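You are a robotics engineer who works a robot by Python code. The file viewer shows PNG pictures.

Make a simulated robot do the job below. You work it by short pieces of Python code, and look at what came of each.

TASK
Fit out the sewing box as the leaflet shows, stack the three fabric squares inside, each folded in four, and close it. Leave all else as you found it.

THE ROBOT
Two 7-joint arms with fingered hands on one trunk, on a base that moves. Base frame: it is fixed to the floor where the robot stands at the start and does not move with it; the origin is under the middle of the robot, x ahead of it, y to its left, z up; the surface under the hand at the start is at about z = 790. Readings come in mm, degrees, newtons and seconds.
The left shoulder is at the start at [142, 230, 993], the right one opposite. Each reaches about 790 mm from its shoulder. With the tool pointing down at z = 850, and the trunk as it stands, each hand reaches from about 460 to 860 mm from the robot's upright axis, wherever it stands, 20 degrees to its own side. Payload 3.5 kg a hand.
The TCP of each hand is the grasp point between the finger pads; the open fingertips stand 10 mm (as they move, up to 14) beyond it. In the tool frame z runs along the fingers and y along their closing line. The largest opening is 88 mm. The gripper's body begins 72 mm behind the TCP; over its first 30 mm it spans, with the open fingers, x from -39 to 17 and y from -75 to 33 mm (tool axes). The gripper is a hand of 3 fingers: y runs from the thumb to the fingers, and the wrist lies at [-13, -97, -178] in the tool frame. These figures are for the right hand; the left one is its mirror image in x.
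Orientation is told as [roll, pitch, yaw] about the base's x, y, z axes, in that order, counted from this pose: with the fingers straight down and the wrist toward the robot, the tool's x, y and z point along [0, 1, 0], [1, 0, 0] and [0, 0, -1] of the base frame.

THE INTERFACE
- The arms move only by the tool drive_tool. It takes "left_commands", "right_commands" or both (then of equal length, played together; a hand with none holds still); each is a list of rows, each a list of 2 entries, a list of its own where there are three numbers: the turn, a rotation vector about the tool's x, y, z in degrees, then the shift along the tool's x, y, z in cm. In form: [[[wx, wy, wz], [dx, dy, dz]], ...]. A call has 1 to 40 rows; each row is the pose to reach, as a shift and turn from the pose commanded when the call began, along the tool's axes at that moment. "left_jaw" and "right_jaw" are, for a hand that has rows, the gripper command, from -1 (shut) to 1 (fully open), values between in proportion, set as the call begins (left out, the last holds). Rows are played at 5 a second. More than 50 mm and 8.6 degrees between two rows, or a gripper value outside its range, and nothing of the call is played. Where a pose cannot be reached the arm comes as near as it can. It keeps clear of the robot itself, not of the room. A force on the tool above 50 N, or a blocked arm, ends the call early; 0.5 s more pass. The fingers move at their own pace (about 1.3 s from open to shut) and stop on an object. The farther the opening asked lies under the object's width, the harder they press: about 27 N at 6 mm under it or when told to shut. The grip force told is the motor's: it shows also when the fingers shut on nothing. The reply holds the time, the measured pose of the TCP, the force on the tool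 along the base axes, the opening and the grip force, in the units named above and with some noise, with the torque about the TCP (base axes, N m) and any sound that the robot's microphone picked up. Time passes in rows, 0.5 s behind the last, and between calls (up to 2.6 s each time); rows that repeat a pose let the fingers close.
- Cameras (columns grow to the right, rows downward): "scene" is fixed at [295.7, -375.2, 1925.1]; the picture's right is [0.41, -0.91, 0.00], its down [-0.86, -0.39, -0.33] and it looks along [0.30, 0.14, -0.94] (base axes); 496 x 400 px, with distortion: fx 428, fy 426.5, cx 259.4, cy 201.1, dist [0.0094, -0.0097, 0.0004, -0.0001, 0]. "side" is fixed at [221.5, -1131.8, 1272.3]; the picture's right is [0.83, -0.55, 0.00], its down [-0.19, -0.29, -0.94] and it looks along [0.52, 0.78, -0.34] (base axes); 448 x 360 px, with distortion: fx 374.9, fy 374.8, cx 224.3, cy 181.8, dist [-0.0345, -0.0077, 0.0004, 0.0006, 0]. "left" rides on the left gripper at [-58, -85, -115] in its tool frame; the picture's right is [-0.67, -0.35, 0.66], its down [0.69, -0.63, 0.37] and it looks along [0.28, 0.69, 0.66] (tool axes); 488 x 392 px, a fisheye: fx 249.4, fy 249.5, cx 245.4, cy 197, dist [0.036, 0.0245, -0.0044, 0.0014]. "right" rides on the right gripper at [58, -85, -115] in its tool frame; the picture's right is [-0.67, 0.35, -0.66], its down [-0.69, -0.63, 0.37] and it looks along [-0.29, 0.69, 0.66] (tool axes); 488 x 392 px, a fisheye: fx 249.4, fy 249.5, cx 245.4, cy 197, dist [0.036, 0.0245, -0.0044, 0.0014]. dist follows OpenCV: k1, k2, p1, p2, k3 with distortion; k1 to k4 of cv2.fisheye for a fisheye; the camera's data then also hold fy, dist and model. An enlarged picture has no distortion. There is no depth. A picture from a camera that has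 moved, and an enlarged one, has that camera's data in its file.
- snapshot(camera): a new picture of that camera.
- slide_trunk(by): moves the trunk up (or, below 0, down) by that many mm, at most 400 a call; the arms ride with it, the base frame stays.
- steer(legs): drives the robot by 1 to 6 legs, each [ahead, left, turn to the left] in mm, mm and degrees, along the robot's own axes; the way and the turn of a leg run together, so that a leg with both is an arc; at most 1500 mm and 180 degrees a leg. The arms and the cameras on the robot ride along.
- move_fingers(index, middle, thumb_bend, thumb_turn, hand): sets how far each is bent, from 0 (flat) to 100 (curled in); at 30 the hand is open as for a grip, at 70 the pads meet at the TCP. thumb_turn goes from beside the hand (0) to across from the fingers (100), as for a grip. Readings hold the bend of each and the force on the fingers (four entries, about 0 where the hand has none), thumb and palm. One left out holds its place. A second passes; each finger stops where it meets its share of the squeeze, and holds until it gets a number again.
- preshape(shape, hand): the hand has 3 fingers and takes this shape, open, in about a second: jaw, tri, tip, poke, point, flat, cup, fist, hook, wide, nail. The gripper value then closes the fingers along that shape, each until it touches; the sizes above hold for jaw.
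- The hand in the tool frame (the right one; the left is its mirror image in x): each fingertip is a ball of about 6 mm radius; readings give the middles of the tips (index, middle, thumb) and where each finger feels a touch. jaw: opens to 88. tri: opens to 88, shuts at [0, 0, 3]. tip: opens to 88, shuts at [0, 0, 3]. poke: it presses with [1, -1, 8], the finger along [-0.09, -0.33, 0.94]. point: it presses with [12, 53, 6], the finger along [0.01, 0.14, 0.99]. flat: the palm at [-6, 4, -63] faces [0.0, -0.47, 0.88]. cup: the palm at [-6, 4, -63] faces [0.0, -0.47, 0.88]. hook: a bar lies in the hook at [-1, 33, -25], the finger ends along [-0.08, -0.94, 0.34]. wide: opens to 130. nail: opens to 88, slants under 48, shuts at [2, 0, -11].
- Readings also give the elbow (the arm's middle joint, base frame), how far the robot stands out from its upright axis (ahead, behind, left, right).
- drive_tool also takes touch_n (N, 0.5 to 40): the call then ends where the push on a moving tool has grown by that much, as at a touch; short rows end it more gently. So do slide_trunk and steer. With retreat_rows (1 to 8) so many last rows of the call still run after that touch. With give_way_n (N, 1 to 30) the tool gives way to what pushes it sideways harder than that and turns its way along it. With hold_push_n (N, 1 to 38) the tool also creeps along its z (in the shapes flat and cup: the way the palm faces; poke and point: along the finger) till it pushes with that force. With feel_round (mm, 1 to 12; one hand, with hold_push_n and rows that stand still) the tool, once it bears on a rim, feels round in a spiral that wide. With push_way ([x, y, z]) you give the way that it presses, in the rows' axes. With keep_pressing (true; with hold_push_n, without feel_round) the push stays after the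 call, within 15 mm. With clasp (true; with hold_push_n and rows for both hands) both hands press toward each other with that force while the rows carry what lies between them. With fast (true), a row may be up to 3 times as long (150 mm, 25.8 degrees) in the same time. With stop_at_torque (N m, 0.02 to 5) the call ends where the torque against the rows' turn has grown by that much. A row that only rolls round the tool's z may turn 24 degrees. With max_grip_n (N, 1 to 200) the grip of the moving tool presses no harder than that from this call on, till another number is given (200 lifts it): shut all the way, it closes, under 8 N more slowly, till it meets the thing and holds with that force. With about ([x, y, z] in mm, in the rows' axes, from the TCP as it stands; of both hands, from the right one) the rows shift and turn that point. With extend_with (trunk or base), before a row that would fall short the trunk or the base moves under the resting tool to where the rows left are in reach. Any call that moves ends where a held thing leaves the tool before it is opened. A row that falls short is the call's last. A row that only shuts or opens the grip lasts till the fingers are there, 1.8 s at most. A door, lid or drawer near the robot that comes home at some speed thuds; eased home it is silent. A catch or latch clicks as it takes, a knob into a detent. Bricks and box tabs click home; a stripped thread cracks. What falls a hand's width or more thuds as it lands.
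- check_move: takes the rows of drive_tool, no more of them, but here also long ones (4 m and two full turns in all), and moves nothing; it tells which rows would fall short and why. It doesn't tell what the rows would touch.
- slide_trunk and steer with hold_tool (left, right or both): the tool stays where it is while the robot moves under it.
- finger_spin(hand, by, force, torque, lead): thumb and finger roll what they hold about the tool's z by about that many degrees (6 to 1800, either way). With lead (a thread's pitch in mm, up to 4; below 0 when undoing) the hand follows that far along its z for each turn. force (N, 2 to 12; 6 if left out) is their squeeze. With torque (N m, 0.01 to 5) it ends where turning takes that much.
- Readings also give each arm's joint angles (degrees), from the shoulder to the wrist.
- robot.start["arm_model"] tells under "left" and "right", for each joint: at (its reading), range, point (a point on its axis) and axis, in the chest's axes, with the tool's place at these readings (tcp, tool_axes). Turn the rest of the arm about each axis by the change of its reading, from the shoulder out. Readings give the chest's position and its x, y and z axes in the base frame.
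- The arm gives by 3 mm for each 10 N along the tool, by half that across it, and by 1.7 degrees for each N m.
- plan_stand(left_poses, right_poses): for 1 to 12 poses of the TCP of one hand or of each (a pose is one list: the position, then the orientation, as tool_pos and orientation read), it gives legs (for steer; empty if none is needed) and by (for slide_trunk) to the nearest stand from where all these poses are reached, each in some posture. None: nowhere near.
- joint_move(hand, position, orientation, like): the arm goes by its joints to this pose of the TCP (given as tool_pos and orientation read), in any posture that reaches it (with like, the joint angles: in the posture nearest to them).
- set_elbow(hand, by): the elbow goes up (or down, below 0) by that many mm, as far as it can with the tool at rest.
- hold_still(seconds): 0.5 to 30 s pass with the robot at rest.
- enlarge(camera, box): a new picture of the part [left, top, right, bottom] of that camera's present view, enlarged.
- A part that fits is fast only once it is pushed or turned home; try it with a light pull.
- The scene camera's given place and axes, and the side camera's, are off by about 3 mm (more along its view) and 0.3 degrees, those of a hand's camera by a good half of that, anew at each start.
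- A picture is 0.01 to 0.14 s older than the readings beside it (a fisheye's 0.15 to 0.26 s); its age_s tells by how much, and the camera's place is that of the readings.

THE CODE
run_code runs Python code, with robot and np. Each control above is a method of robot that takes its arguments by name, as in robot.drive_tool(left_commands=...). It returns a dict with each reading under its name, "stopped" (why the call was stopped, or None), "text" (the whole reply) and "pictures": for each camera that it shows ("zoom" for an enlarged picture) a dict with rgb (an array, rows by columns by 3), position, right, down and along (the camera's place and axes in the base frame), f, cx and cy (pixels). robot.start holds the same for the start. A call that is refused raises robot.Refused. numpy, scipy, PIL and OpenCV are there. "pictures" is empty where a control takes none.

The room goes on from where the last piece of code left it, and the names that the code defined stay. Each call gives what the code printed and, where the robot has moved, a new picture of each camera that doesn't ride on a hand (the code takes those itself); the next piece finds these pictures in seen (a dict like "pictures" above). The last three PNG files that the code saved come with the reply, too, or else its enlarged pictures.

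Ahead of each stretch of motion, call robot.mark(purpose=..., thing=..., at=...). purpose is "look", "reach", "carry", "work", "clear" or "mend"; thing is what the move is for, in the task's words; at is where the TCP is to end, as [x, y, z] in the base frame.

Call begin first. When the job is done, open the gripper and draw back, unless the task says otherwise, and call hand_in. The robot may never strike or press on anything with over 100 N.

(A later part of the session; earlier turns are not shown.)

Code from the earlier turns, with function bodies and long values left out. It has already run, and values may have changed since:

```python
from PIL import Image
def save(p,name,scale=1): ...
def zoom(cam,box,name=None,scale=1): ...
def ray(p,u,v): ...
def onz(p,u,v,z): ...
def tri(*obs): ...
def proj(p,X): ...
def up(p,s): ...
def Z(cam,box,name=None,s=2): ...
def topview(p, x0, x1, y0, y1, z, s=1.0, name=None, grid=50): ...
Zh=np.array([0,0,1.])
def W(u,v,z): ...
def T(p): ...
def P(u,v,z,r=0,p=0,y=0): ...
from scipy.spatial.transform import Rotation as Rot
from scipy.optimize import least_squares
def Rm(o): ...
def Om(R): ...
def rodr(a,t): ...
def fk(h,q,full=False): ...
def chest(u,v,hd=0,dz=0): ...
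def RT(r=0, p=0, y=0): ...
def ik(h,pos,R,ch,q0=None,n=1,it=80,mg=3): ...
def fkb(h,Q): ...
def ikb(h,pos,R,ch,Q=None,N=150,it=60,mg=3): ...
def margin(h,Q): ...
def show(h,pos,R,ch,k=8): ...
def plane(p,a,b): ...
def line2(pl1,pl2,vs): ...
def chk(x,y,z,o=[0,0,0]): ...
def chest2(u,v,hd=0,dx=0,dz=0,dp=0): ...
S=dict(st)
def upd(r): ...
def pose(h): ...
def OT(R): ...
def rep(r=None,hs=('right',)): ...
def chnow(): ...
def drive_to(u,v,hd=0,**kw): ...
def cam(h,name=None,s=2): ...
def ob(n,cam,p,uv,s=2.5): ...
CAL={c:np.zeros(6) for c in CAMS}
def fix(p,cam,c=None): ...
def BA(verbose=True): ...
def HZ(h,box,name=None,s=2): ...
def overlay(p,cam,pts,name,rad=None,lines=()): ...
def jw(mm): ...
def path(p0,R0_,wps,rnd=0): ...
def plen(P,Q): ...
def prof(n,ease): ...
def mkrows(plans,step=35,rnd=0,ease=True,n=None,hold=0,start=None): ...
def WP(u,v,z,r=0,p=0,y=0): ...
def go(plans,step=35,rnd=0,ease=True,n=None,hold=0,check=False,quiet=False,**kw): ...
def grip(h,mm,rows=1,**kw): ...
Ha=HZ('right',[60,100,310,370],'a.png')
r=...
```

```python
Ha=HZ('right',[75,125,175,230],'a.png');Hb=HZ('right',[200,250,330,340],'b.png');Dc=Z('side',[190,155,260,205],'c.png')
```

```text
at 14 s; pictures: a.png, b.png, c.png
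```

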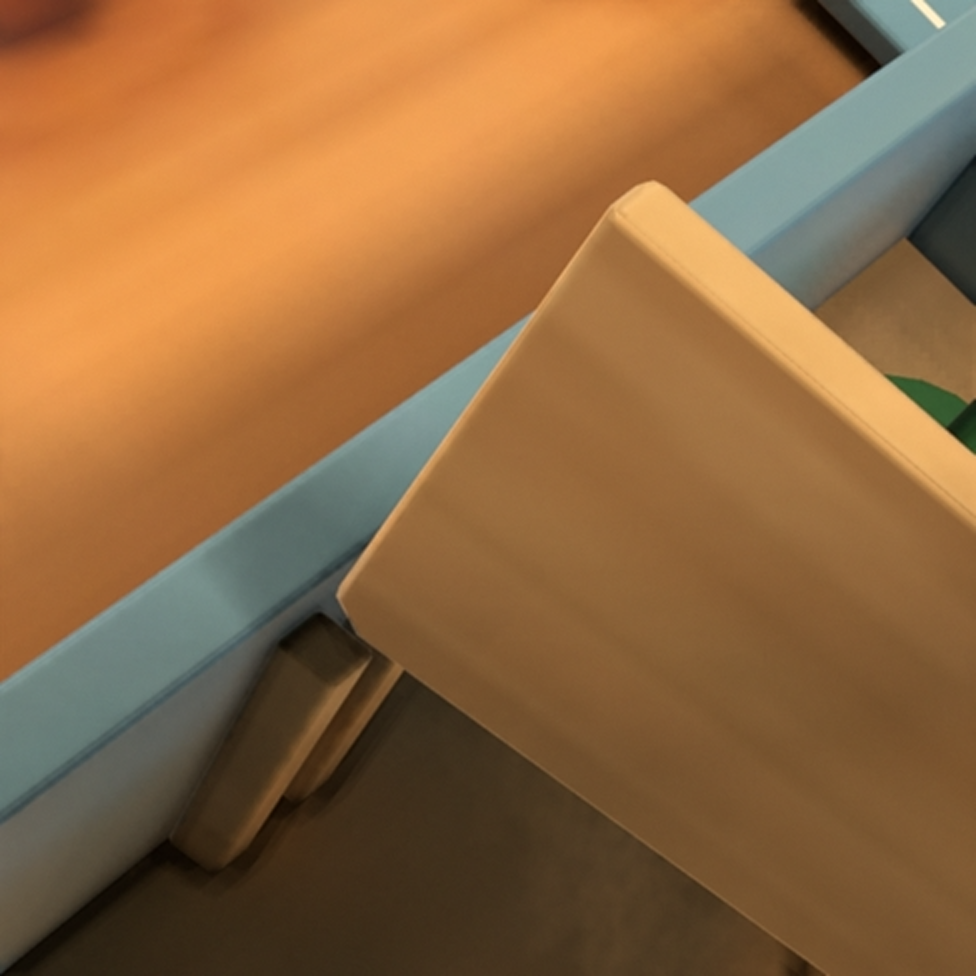

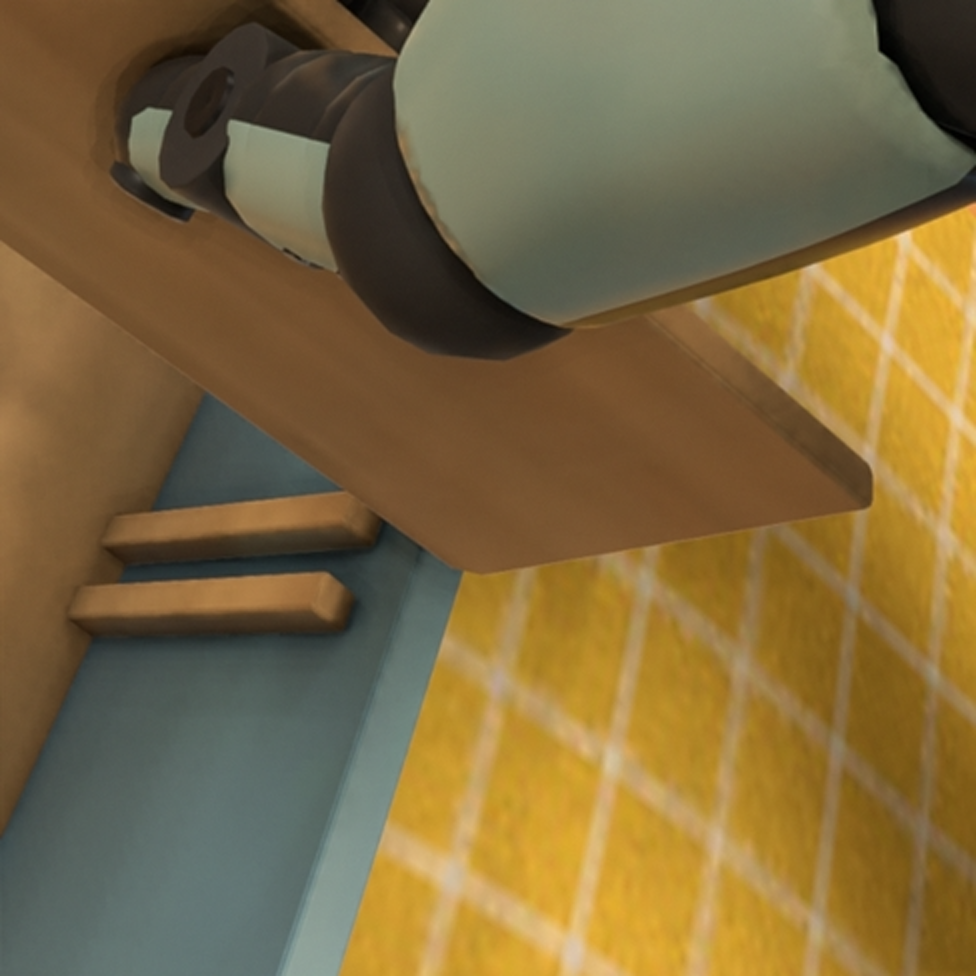

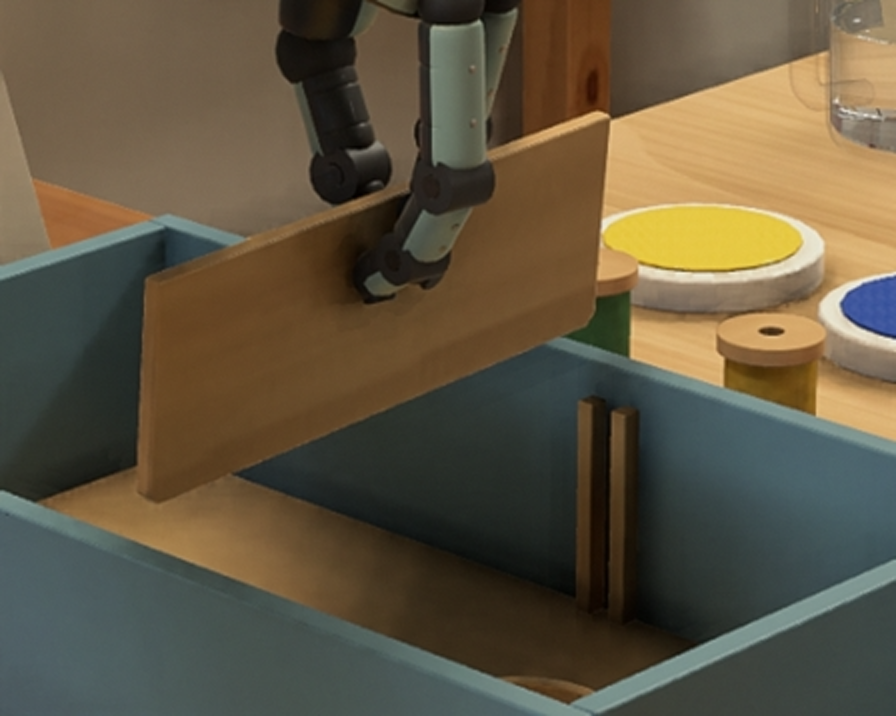

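```python
ob('r1','right',Ha,(324,649),5);ob('r1','side',Dc,(592,400),3);ob('r2','side',Dc,(624,410),3);ob('yellow','side',Dc,(771,331),3);ob('FLt','side',Dc,(163,214),3)
Hd=HZ('right',[150,60,290,200],'a.png')
BA()
fa,fb,fd=fix(Ha,'right'),fix(Hb,'right'),fix(Dc,'side')
print('far r1',[T(onz(fa,*uv,854)) for uv in [(278,646),(320,613),(371,652),(329,684)]])
print('near r1',[T(onz(fb,*uv,854)) for uv in [(312,600),(330,574),(355,598),(342,629)]])
print('near r2',[T(onz(fb,*uv,854)) for uv in [(345,519),(383,522),(372,547)]])
print('near r1 foot',[T(onz(fb,*uv,797.5)) for uv in [(68,613),(80,588),(93,636)]],'r2',[T(onz(fb,*uv,797.5)) for uv in [(102,542),(113,517),(125,563)]])
print('far foot',[T(onz(fa,*uv,797.5)) for uv in [(170,840),(215,872)]])
print('far wall',[T(onz(fa,*uv,862.5)) for uv in [(0,685),(530,316),(0,818),(750,256)]])
print('near wall',[T(onz(fb,*uv,862.5)) for uv in [(462,572),(340,975),(420,555),(283,975)]])
def divfit(obs,x0=None):
    # local: a along length (+far), b toward left face, c up ; origin bottom middle
    def pt(x,key):
        L,Hh,t,c=x[6:];e,f,l=key
        a=e*L/2;z={'t':Hh,'u':c,'l':0}[l]
        if l=='l':a-=e*c
        return W(*(x[:3]+Rot.from_euler('xyz',x[3:6],degrees=True).apply([a,f*t/2,z])))
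    def f(x): return np.r_[np.concatenate([(proj(p,pt(x,k))-uv)/s for p,k,uv,s in obs]),(x[6:]-[157.5,55.5,4.8,3])/[1,1,.5,.5]]
    r=least_squares(f,[720,-410,872,0,0,0,157.5,55.5,4.8,3]);print(r.x,'res',r.fun.round(1));return r.x
dv=divfit([(fa,(1,1,'t'),(611,206),4),(fa,(1,-1,'t'),(655,178),4),(fa,(1,1,'u'),(338,596),4),(fa,(1,1,'l'),(355,632),4),
 (fb,(-1,1,'t'),(870,508),3),(fb,(-1,-1,'t'),(874,467),3),(fb,(-1,1,'u'),(484,573),3),(fb,(-1,1,'l'),(459,570),3),
 (fd,(1,-1,'t'),(609,116),2),(fd,(1,-1,'u'),(598,316),2),(fd,(1,-1,'l'),(588,327),2),(fd,(-1,-1,'t'),(159,282),3),(fd,(-1,1,'t'),(146,277),2),(fd,(-1,-1,'l'),(160,502),2),(fd,(-1,1,'u'),(138,489),2)])
```

```text
scene [-0.64, 0.11, -0.17, 0.04, 0.04, -0.05]
side [-1.56, 1.75, 0.6, -0.05, 0.1, 0.11]
right [-4.23, 1.53, 0.57, -0.08, -0.0, 0.04]
left [0.0, 0.0, 0.0, 0.0, -0.0, 0.0]
big [('k1', 'scene', [-0.3, 1.4]), ('k1', 'right', [-0.1, -1.5])]
{'FLf': [800.6, -248.5, 797.2], 'FLt': [808.0, -240.5, 862.4], 'FRt': [808.2, -546.5, 862.3], 'NLb': [633.6, -240.8, 791.1], 'NLt': [633.7, -240.9, 862.3], 'NRb': [633.6, -546.2, 791.1], 'NRt': [633.6, -546.9, 862.3], 'TL': [854.0, 227.9, 1055.3], 'TR': [852.7, -193.9, 1057.0], 'dL': [635.8, -690.8, 851.8], 'dLb': [634.5, -690.6, 798.1], 'dR': [636.1, -847.9, 851.8], 'fl1': [814.6, -629.6, 802.4], 'fl2': [814.2, -800.7, 802.4], 'green': [921.7, -293.6, 832.6], 'k1': [623.3, -740.6, 817.5], 'k1b': [618.7, -741.5, 791.2], 'lidNL': [727.3, -562.9, 801.5], 'r1': [799.1, -405.0, 853.1], 'r2': [798.7, -416.4, 853.5], 'red': [649.8, -47.3, 832.6], 'yFR': [589.7, -627.5, 791.0], 'yellow': [913.3, -368.7, 832.6]}
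far r1 [array([ 801.6, -402.3,  854. ]), array([ 801.6, -406.9,  854. ]), array([ 796.5, -407.1,  854. ]), array([ 796.6, -402.5,  854. ])]
near r1 [array([ 648.3, -403.2,  854. ]), array([ 647.1, -407.2,  854. ]), array([ 642.2, -406.9,  854. ]), array([ 642.5, -402.7,  854. ])]
near r2 [array([ 647.9, -414.1,  854. ]), array([ 642. , -417.1,  854. ]), array([ 642.4, -413.5,  854. ])]
near r1 foot [array([ 647.6, -403.3,  797.5]), array([ 647.6, -407.1,  797.5]), array([ 642.2, -402.8,  797.5])] r2 [array([ 647.5, -414.3,  797.5]), array([ 647.6, -418.2,  797.5]), array([ 642.4, -413.9,  797.5])]
far foot [array([ 801.6, -402.9,  797.5]), array([ 796.3, -403. ,  797.5])]
far wall [array([ 809.9, -383.5,  862.5]), array([ 809.8, -438.3,  862.5]), array([ 802.5, -376.2,  862.5]), array([ 802.3, -461.8,  862.5])]
near wall [array([ 634.1, -414.5,  862.5]), array([ 633.8, -369.4,  862.5]), array([ 641.4, -412.6,  862.5]), array([ 641.2, -366.3,  862.5])]
[ 719.8 -406.6  872.7    5.2   -0.2    3.5  157.8   54.9    4.9    2.3] res [-1.3  0.1 -0.3 -1.8  1.2 -0.8  1.3 -1.7  0.9  1.7 -0.3 -0.1  0.5  2.1
 -0.2  0.8 -0.8  1.2 -3.8  0.1 -2.   0.1  2.5  0.3  2.2 -0.3  1.5  1.4
  1.3  1.2  0.3 -0.6  0.2 -1.4]
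at 14 s; pictures: a.png
```

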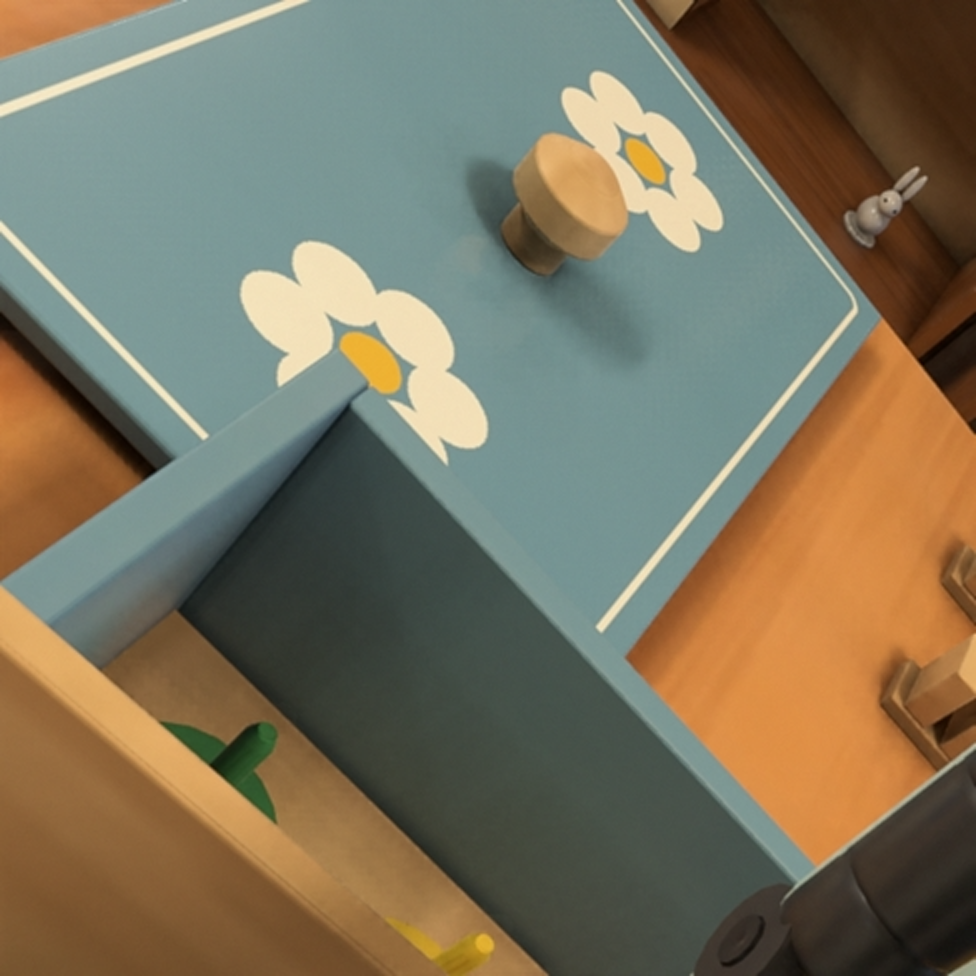

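```python
ob('fl1','right',Hd,(371,363),3);ob('fl2','right',Hd,(645,162),3);ob('FRt','right',Hd,(339,345),4);BA(False);print(CAL)
def div_obs():
    fa,fb,fd=fix(Ha,'right'),fix(Hb,'right'),fix(Dc,'side')
    print('far r1',T(onz(fa,324,649,854)),'near',T(onz(fb,335,601,854)),T(onz(fb,364,521,854)),'walls',T(onz(fa,0,818,862.3)),T(onz(fb,420,555,862.3)))
    return [(fa,(1,1,'t'),(611,206),4),(fa,(1,-1,'t'),(655,178),4),(fa,(1,1,'u'),(338,596),4),(fa,(1,1,'l'),(355,632),4),
 (fb,(-1,1,'t'),(870,508),3),(fb,(-1,-1,'t'),(874,467),3),(fb,(-1,1,'u'),(484,573),3),(fb,(-1,1,'l'),(459,570),3),
 (fd,(1,-1,'t'),(609,116),3),(fd,(1,-1,'u'),(598,316),3),(fd,(1,-1,'l'),(588,327),3),(fd,(-1,-1,'t'),(159,282),4),(fd,(-1,1,'t'),(146,277),3),(fd,(-1,-1,'l'),(160,502),3),(fd,(-1,1,'u'),(138,489),3)]
dv=divfit(div_obs())
RZ=Rot.from_euler('z',13.2,degrees=True).as_matrix()
def retarget(h,obj,tgt):
    """obj,tgt: (u,v,z,rx,ry,rz) in table frame; gives the hand pose that brings obj to tgt"""
    p,R=pose(h);Ro=Rot.from_euler('xyz',obj[3:6],degrees=True).as_matrix();Rt=Rot.from_euler('xyz',tgt[3:6],degrees=True).as_matrix()
    D=RZ@Rt@Ro.T@RZ.T
    return W(*tgt[:3])+D@(p-W(*obj[:3])),D@R
tp=retarget('right',dv,[721.5,-410.5,866,0,0,0]);print(T(tp[0]),OT(tp[1]))
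go({'right':[tp,(tp[0]-Zh*8,tp[1])]},n=4,check=True)
print(robot.check_move(**mkrows({'right':[tp,(tp[0]-Zh*68,tp[1])]},n=10))['text'])
show('right',tp[0],tp[1],chnow())
```

```text
{'scene': array([-0.8,  0.2, -0.3,  0. ,  0. , -0.1]), 'side': array([-1.8,  1.7,  1. , -0.1,  0.1,  0.1]), 'right': array([-4.5,  2. ,  0.7, -0. ,  0. ,  0.1]), 'left': array([-0.,  0., -0.,  0., -0., -0.])}
far r1 [ 798.9 -404.8  854. ] near [ 644.9 -405.   854. ] [ 644.9 -415.6  854. ] walls [ 802.3 -376.5  862.3] [ 641.2 -412.8  862.3]
[ 719.7 -406.8  872.6    5.3   -0.3    3.6  157.5   55.     4.8    2.3] res [-1.1  0.3 -0.4 -1.6  1.1 -0.4  1.2 -1.3  0.8  0.8 -0.4 -0.7  0.2  1.5
 -0.5  0.2 -1.3  0.8 -3.4  0.1 -2.2  0.1  1.7  0.4  1.3  0.   0.7  1.1
  0.6  1.1  0.  -0.5  0.  -1.4]
[ 722.3 -410.8  908.2] [  0.2  -4.8 -93.5]
4 rows: every row is in reach
right fingertips at the last pose, as now bent (base frame): [[803.0, -240.0, 896.0], [787.0, -244.0, 897.0], [796.0, -230.0, 897.0]]
every row is in reach
right fingertips at the last pose, as now bent (base frame): [[803.0, -240.0, 836.0], [787.0, -244.0, 837.0], [796.0, -230.0, 837.0]]
    [ 135.   47. -116.   62. -133.  130. -103.] m 31.0 elbow [ 463. -430. 1114.]
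    [ 103.   -4.   48.   62.  -35. -139.  112.] m 19.0 elbow [ 473. -256.  929.]
    [ 140.   -5.  130.   62.    1.   89. -129.] m 17.0 elbow [ 441. -213. 1080.]
    [ 137.   -8.  121.   62. -117.  -93.  101.] m 15.0 elbow [ 444. -207. 1061.]
    [ 115.  -10.   74.   62.   32.  118. -160.] m 12.0 elbow [ 461. -220.  969.]
    [ 142.   41. -135.   62.  147. -116.  161.] m 11.0 elbow [ 455. -401. 1140.]
    [ 122.   49.  -89.   63.  143. -158. -168.] m 4.0 elbow [ 474. -454. 1066.]
    [ 98.   2.  32.  62.  35. 161. 168.] m 3.0 elbow [ 480. -288.  913.]
at 14 s; pictures: scene, side
```

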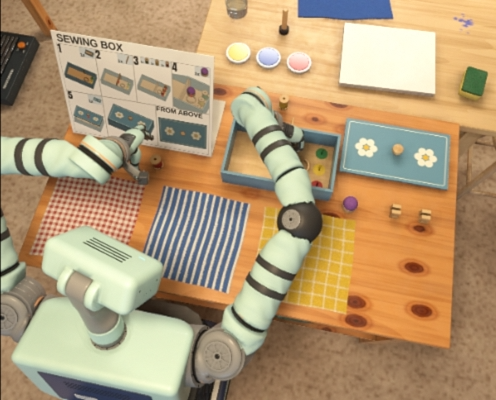

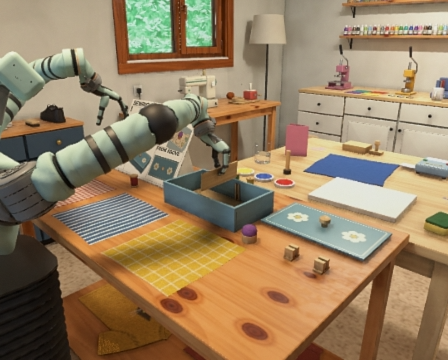

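```python
tp=retarget('right',dv,[721.5,-410.4,863,0,0,0]);print(T(tp[0]),OT(tp[1]))
r=go({'right':[tp]},n=4,hold=1)
Ha=HZ('right',[75,125,175,230],'a.png');Hb=HZ('right',[200,250,330,340],'b.png');Dc=Z('side',[190,155,260,205],'c.png')
```

```text
[ 722.3 -410.7  905.2] [  0.2  -4.8 -93.5]
right T [ 721.  -411.   904.9] o [  0.   -4.9 -93.6] F [0.7 0.5 0.5] w 0.0 g 26.9 q [ 135.   48. -116.   64.  142. -132.  174.]
t 16.0 stopped: None
  | right joints allow a turn about the tool's z of: [10.0, -190.0]
at 16 s; pictures: scene, side, a.png, b.png, c.png
```

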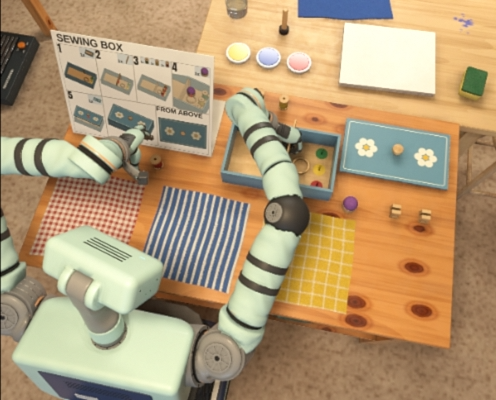

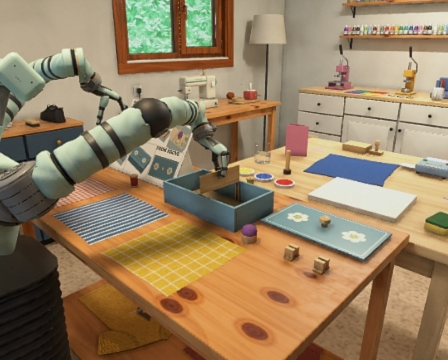

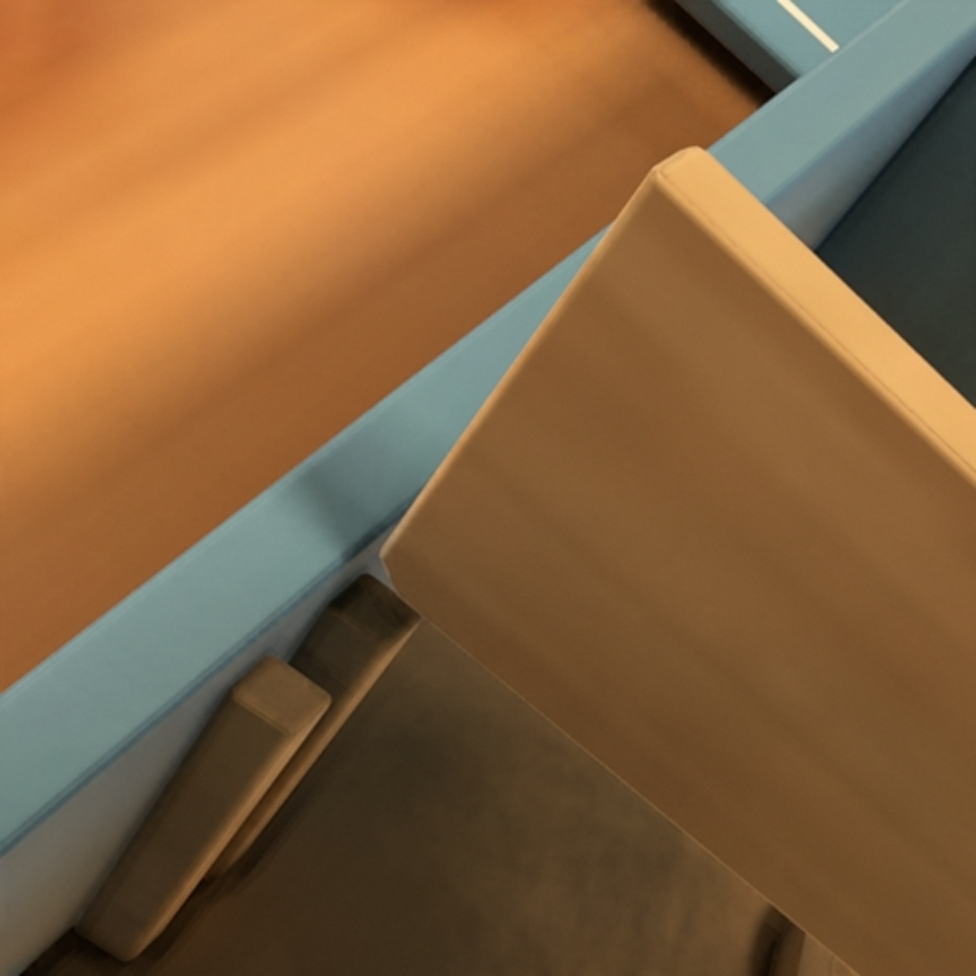

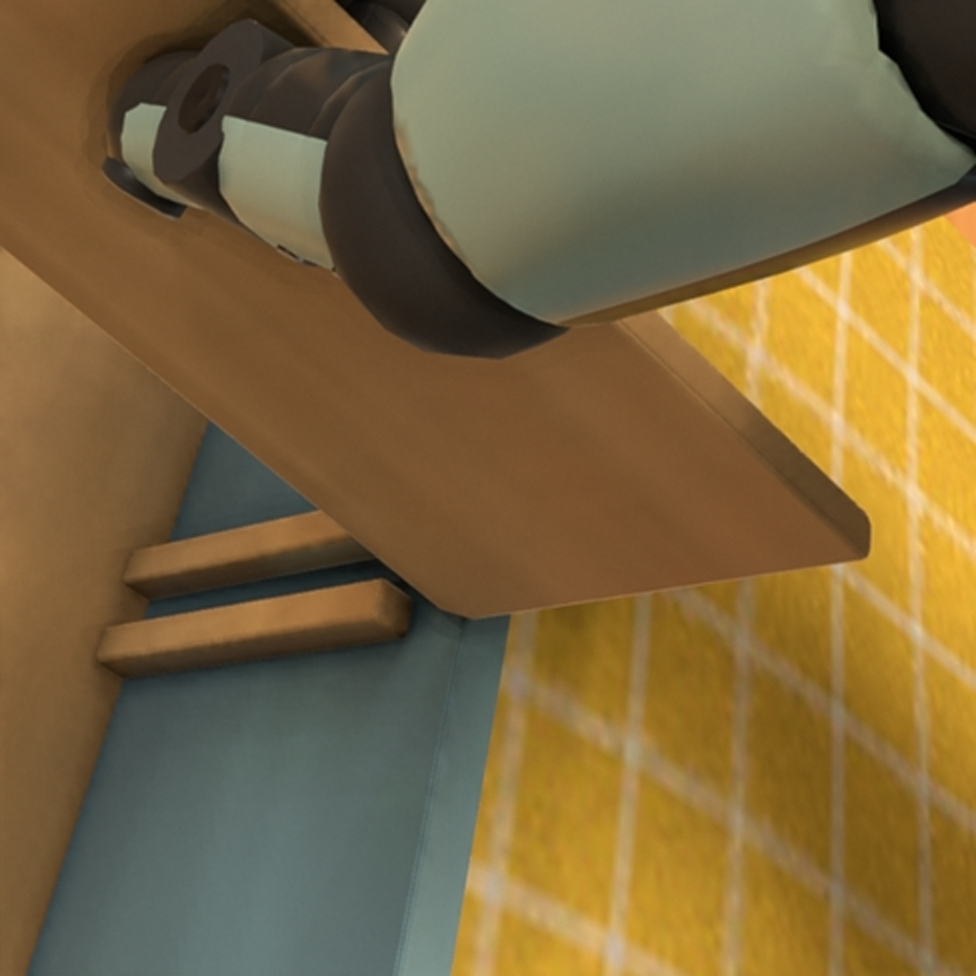

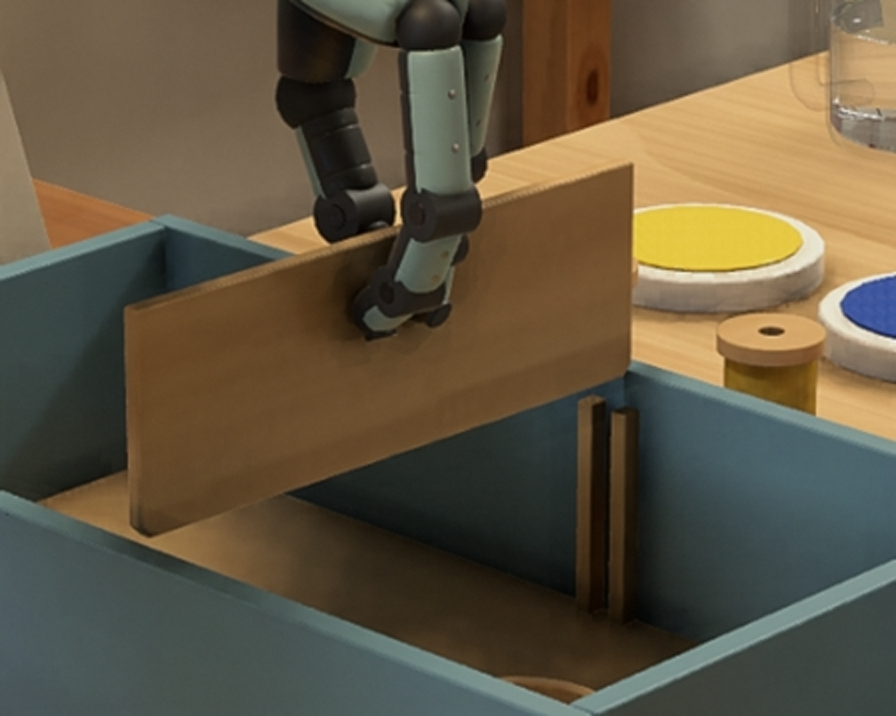

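```python
fa,fb,fd=fix(Ha,'right'),fix(Hb,'right'),fix(Dc,'side')
print('far r1',T(onz(fa,282,695,854)),'r2',T(onz(fa,373,609,854)),'near',T(onz(fb,394,608,854)),'walls',T(onz(fa,0,855,862.3)),T(onz(fb,460,625,862.3)))
dv=divfit([(fa,(1,1,'t'),(655,167),4),(fa,(1,-1,'t'),(698,143),4),(fa,(1,1,'u'),(381,555),4),(fa,(1,1,'l'),(396,592),4),
 (fb,(-1,1,'t'),(868,558),3),(fb,(-1,-1,'t'),(871,515),3),(fb,(-1,1,'u'),(470,618),3),(fb,(-1,1,'l'),(446,612),3),
 (fd,(1,-1,'t'),(633,165),3),(fd,(1,-1,'u'),(630,366),3),(fd,(1,-1,'l'),(621,378),3),(fd,(-1,-1,'t'),(137,311),4),(fd,(-1,1,'t'),(124,307),3),(fd,(-1,-1,'l'),(153,536),3),(fd,(-1,1,'u'),(130,523),3)])
print(S['right_fingertips'],S['right_finger forces'],S['right_torque'])
print(r['text'])
```

```text
far r1 [ 796.8 -405.2  854. ] r2 [ 797.1 -416.   854. ] near [ 643.9 -405.2  854. ] walls [ 800.1 -380.4  862.3] [ 640.6 -403.8  862.3]
[ 720.  -410.9  862.8    0.2    0.    -3.6  157.    55.     4.6    2.4] res [-0.6  0.4  0.2 -0.8  0.1  0.1  0.4 -0.3 -0.1 -0.2 -0.4 -0.7  0.6  0.1
 -1.  -0.8 -0.5 -0.2 -0.6  0.2 -0.   0.1 -0.6 -0.1 -1.  -0.5 -1.8  0.1
 -1.3  0.2 -0.5 -0.5 -0.3 -1.1]
[[6.1, 4.9, 3.8], [-9.6, 3.3, 2.6], [0.8, -6.9, 2.3]] [18.3, 7.9, 0.0, 0.0, 26.3, 0.2] [0.03, 0.03, -0.02]
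time_s: 16.0
left_tool_pos: [569.9, 37.9, 1047.2]
left_orientation: [0.2, 0.1, 12.9]
left_wrist_force: [-0.4, -1.1, 0.0]
left_torque: [0.03, -0.01, 0.03]
left_gripper_width: 87.7
left_finger_force: 0.0
left_shape: jaw
left_bend: [30.0, 30.0, 30.0, 97.0]
left_finger forces: [0.0, 0.0, 0.1, 0.1, 0.0, 0.0]
left_fingertips: [[-5.1, 48.6, 1.2], [9.2, 50.2, 3.1], [-0.3, -49.5, 1.2]]
left_joint angles: [143.5, 56.7, -74.9, 106.5, 130.0, -115.1, 119.6]
left_elbow: [360.0, 289.0, 1168.5]
right_tool_pos: [795.8, -235.5, 904.9]
right_orientation: [0.0, -4.9, -80.4]
right_wrist_force: [0.6, 0.7, 0.5]
right_torque: [0.03, 0.03, -0.02]
right_gripper_width: 0.0
right_finger_force: 26.9
right_shape: jaw
right_bend: [68.0, 70.0, 68.0, 100.0]
right_finger forces: [18.3, 7.9, 0.0, 0.0, 26.3, 0.2]
right_fingertips: [[6.1, 4.9, 3.8], [-9.6, 3.3, 2.6], [0.8, -6.9, 2.3]]
right_touch: [[6.4, 1.0, 4.1], [-9.9, 1.6, 2.9], [1.7, -3.6, 2.4]]
right_joint angles: [135.1, 47.8, -115.7, 64.4, 141.8, -131.6, 173.8]
right_elbow: [545.6, -318.7, 1115.3]
right joints allow a turn about the tool's z of: [10.0, -190.0]
trunk travel left (down, up): [-75.0, 380.0]
robot x, y, heading: [77.4, -116.7, 13.1]
stands out: [756.0, 247.0, 388.0, 380.0]
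chest position: [163.6, -98.2, 977.8]
chest axes: [[0.9041, 0.2071, -0.3739], [-0.2232, 0.9748, 0.0003], [0.3645, 0.0832, 0.9275]]
at 16 s; pictures: none, as the robot has not moved
```

```python
tp=retarget('right',dv,[720.6,-410.6,857,0,0,0]);print(T(tp[0]),OT(tp[1]))
r=go({'right':[tp]},n=4,hold=1,touch_n=4)
print(S['right_fingertips'])
Ha=HZ('right',[75,125,175,230],'a.png');Hb=HZ('right',[200,250,330,340],'b.png');Dc=Z('side',[190,155,260,205],'c.png')
```

```text
[ 721.6 -410.5  899.1] [  0.   -5.1 -90. ]
right T [ 720.6 -411.7  898.3] o [  0.1  -5.2 -90. ] F [ 0.6 -0.6  0. ] w 0.0 g 26.9 q [ 134.   49. -114.   68.  138. -129.  172.]
t 17.3 stopped: None
  | right joints allow a turn about the tool's z of: [20.0, -190.0]
[[6.4, 2.5, 3.4], [-9.1, 5.0, 3.1], [0.8, -6.9, 2.3]]
at 17 s; pictures: scene, side, a.png, b.png, c.png
```

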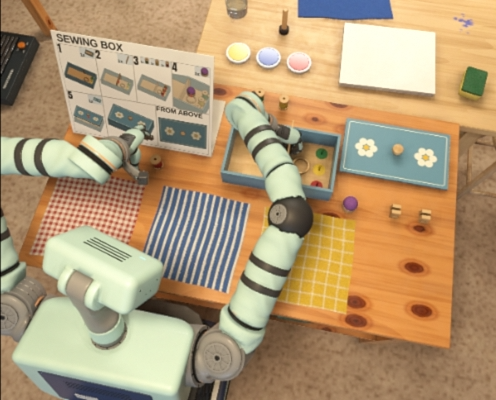

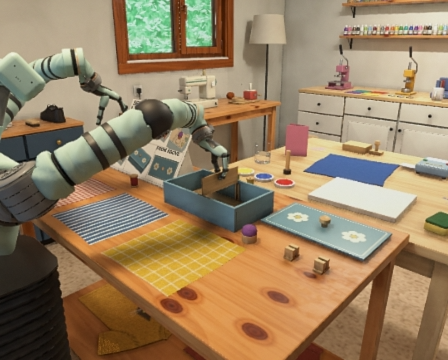

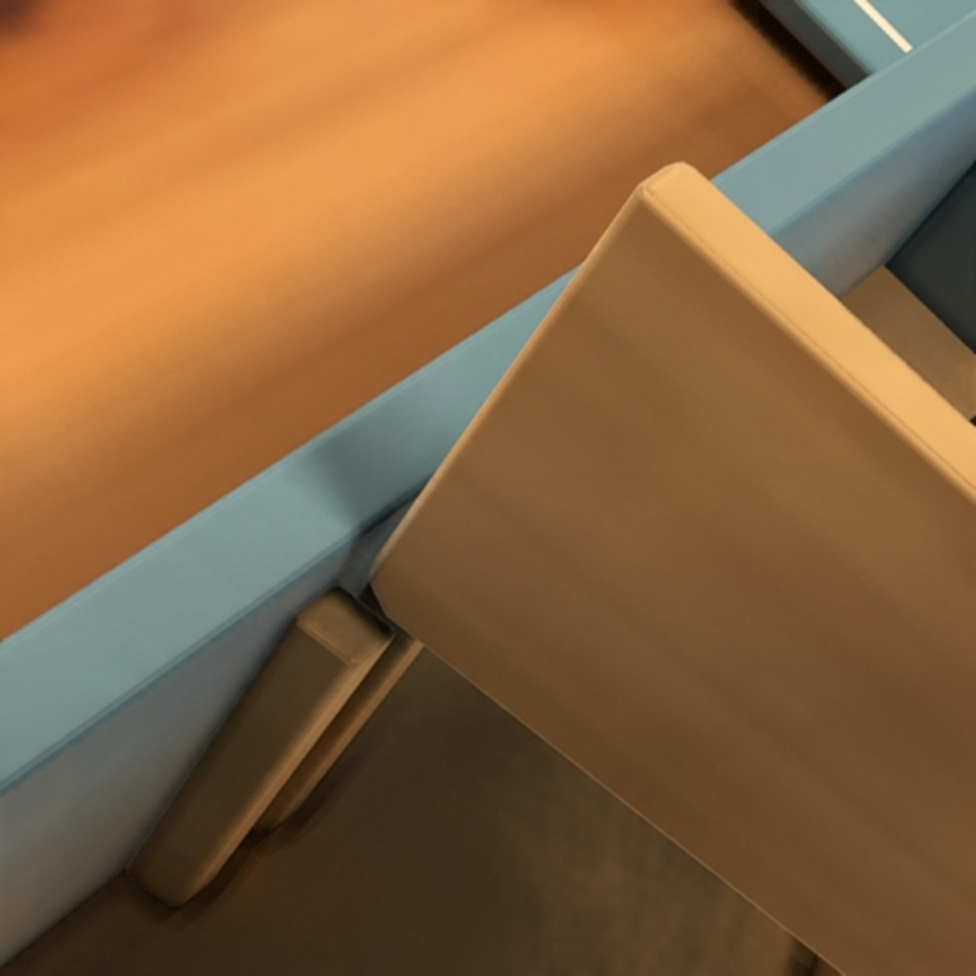

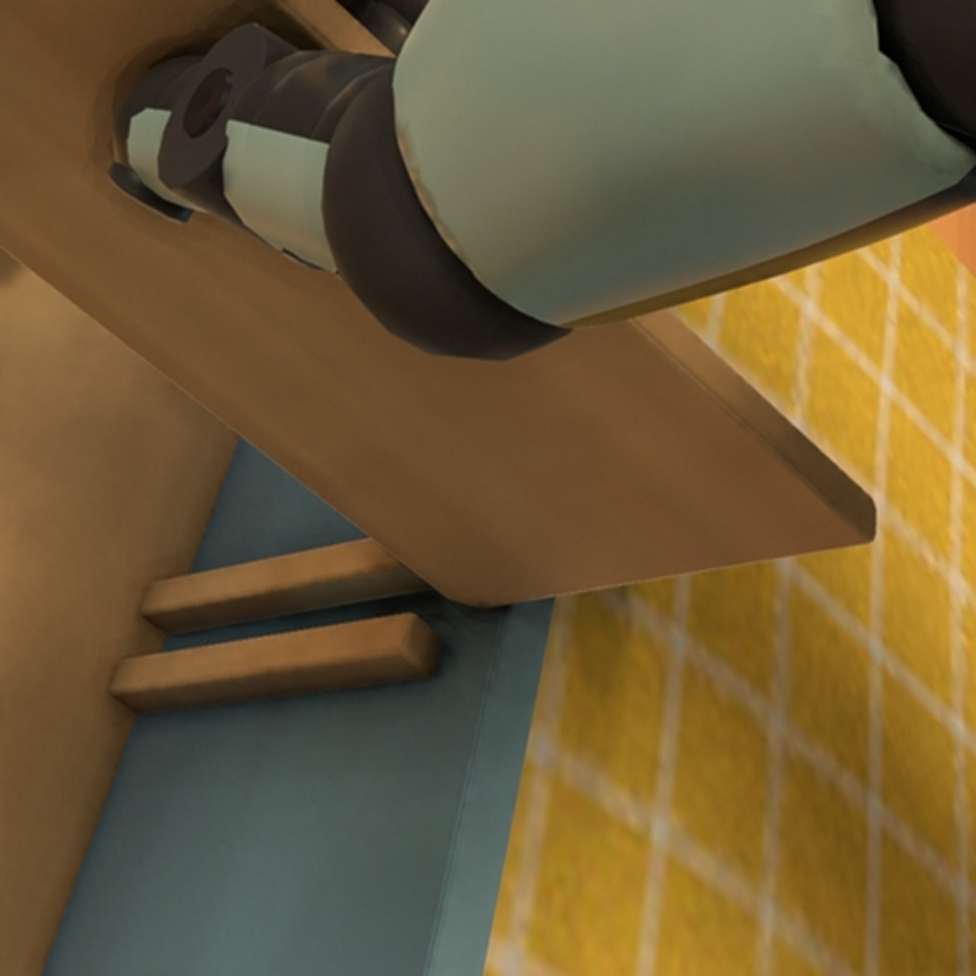

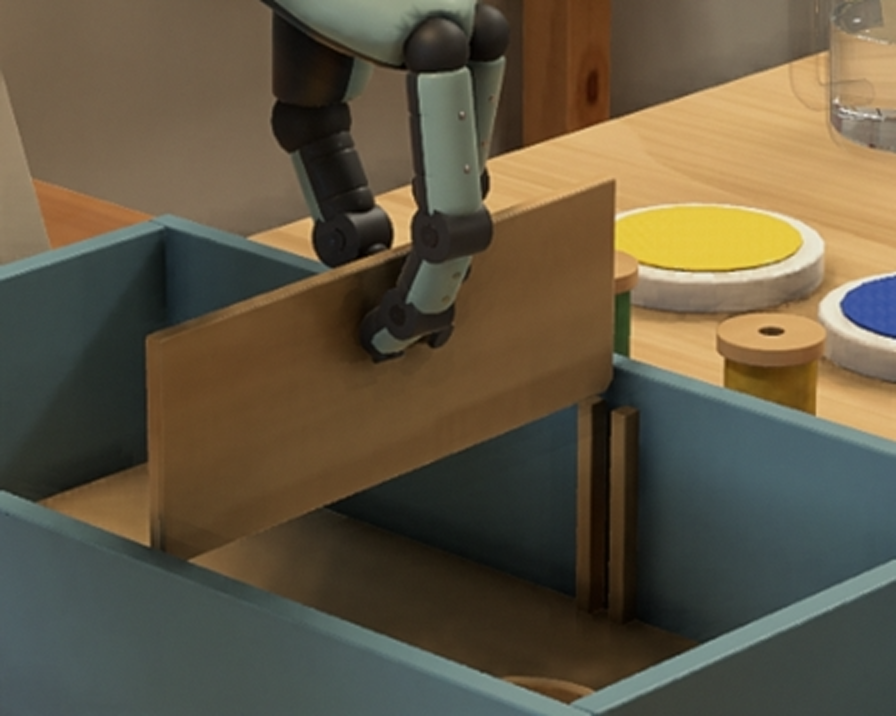

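```python
ims=[]
for i in range(6):
    rr=robot.enlarge(camera='right',box=[75,125,175,230]);p=rr['pictures']['zoom'];ims.append(p['rgb']);print(rr.get('time_s'),rr.get('right_fingertips'),T(p['position']))
Image.fromarray(np.vstack([np.hstack(ims[:3]),np.hstack(ims[3:])]).astype(np.uint8)).save('a.png')
fa,fb,fd=fix(Ha,'right'),fix(Hb,'right'),fix(Dc,'side')
print('far r1',T(onz(fa,343,626,854)),'near',T(onz(fb,424,645,854)),'walls',T(onz(fa,0,795,862.3)),T(onz(fb,500,625,862.3)))
dv=divfit([(fa,(1,1,'t'),(640,186),4),(fa,(1,-1,'t'),(683,159),4),(fa,(1,1,'u'),(370,579),4),(fa,(1,1,'l'),(385,615),4),
 (fb,(-1,1,'t'),(875,541),3),(fb,(-1,-1,'t'),(878,500),3),(fb,(-1,1,'u'),(478,607),3),(fb,(-1,1,'l'),(454,602),3),
 (fd,(1,-1,'t'),(615,182),3),(fd,(1,-1,'u'),(612,382),3),(fd,(1,-1,'l'),(603,394),3),(fd,(-1,-1,'t'),(159,341),4),(fd,(-1,1,'t'),(146,336),3)])
```

```text
None None [ 780.1 -315.9 1005.1]
None None [ 780.1 -315.9 1005.1]
None None [ 780.1 -315.9 1005.1]
None None [ 780.1 -315.9 1005.1]
None None [ 780.1 -315.9 1005.1]
None None [ 780.1 -315.9 1005.1]
far r1 [ 797.9 -404.1  854. ] near [ 643.6 -404.4  854. ] walls [ 801.1 -375.1  862.3] [ 640.4 -407.6  862.3]
[ 720.1 -410.   856.5    0.4    0.4    1.2  157.7   55.4    4.6    2.4] res [-0.2  0.2  0.2 -0.5 -0.2 -0.3  0.2 -0.7 -0.1 -0.2 -0.8 -1.1  0.8  0.6
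 -0.6 -0.4 -1.   0.1 -1.5  0.9 -0.6  0.7 -1.4 -0.4 -2.3 -0.5  0.2 -0.1
 -0.4 -1.2]
at 17 s; pictures: a.png
```

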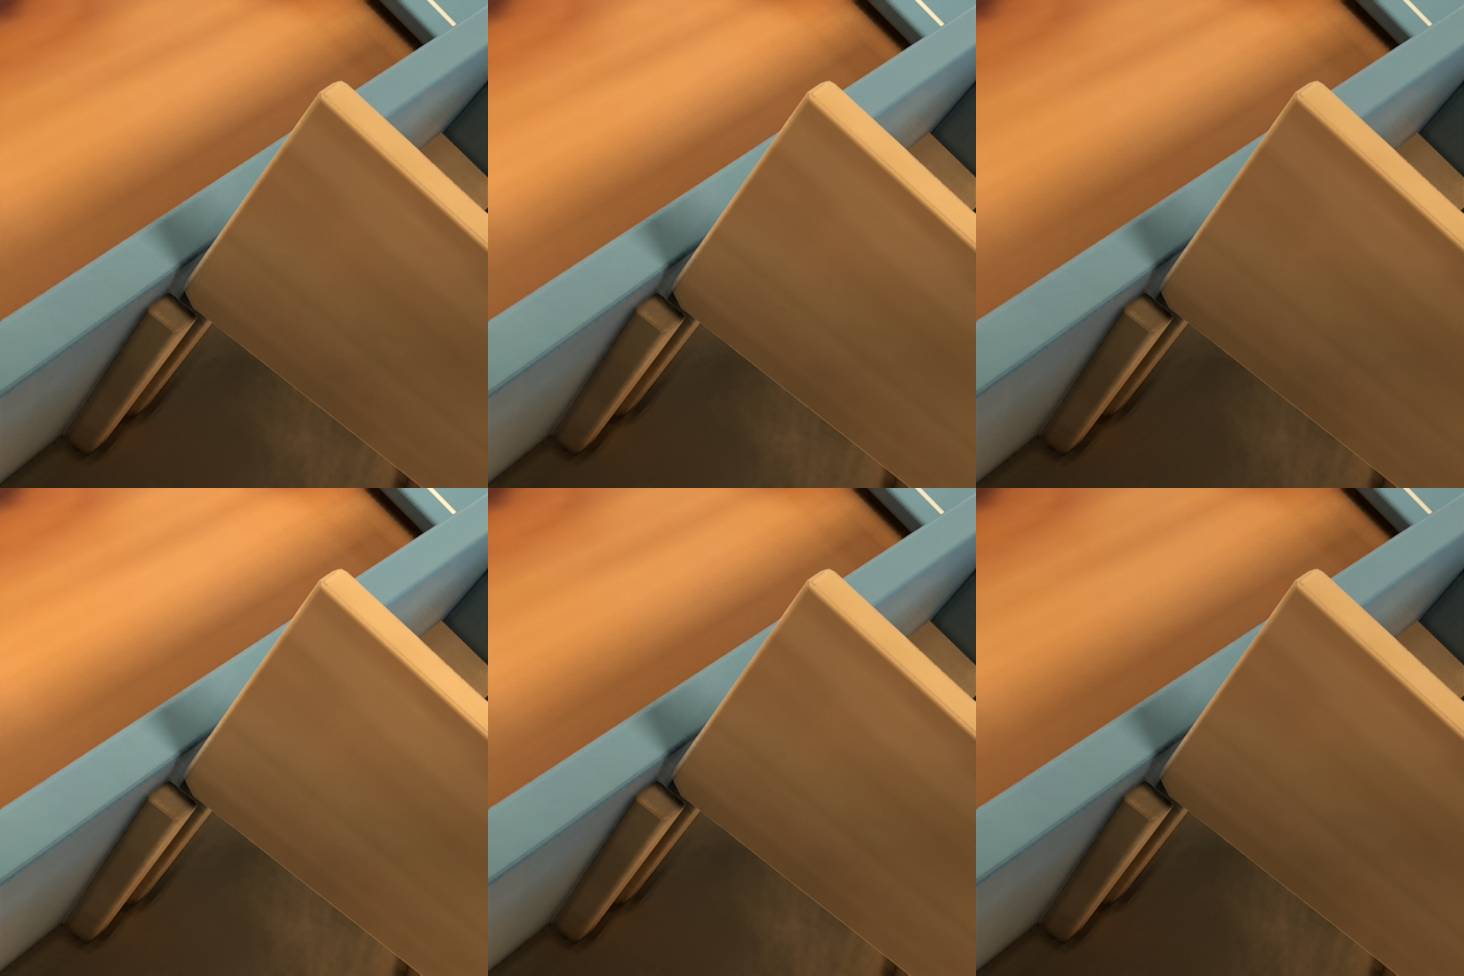

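```python
t1=retarget('right',dv,[720.7,-409.7,856,0,0,0]);t2=retarget('right',dv,[720.7,-409.7,846,0,0,0])
c=mkrows({'right':[t1]},n=2,ease=False);c2=mkrows({'right':[t2]},n=1)
a=np.array(c['right_commands'][-1]);b=np.array(c2['right_commands'][-1])
rows=c['right_commands']+[(a+(b-a)*k/5).tolist() for k in range(1,6)]
r=upd(robot.drive_tool(right_commands=rows,touch_n=3));rep(r);print(S['right_torque'])
Ha=HZ('right',[75,125,175,230],'a.png');Hb=HZ('right',[200,250,330,340],'b.png');Dc=Z('side',[190,155,260,205],'c.png')
```

```text
right T [ 721.7 -412.   888. ] o [  0.4  -5.7 -90.9] F [0.5 0.1 0.1] w 0.0 g 26.8 q [ 134.   49. -115.   68.  137. -128.  173.]
t 19.1 stopped: None
  | right joints allow a turn about the tool's z of: [10.0, -200.0]
[-0.02, -0.01, -0.03]
at 19 s; pictures: scene, side, a.png, b.png, c.png
```

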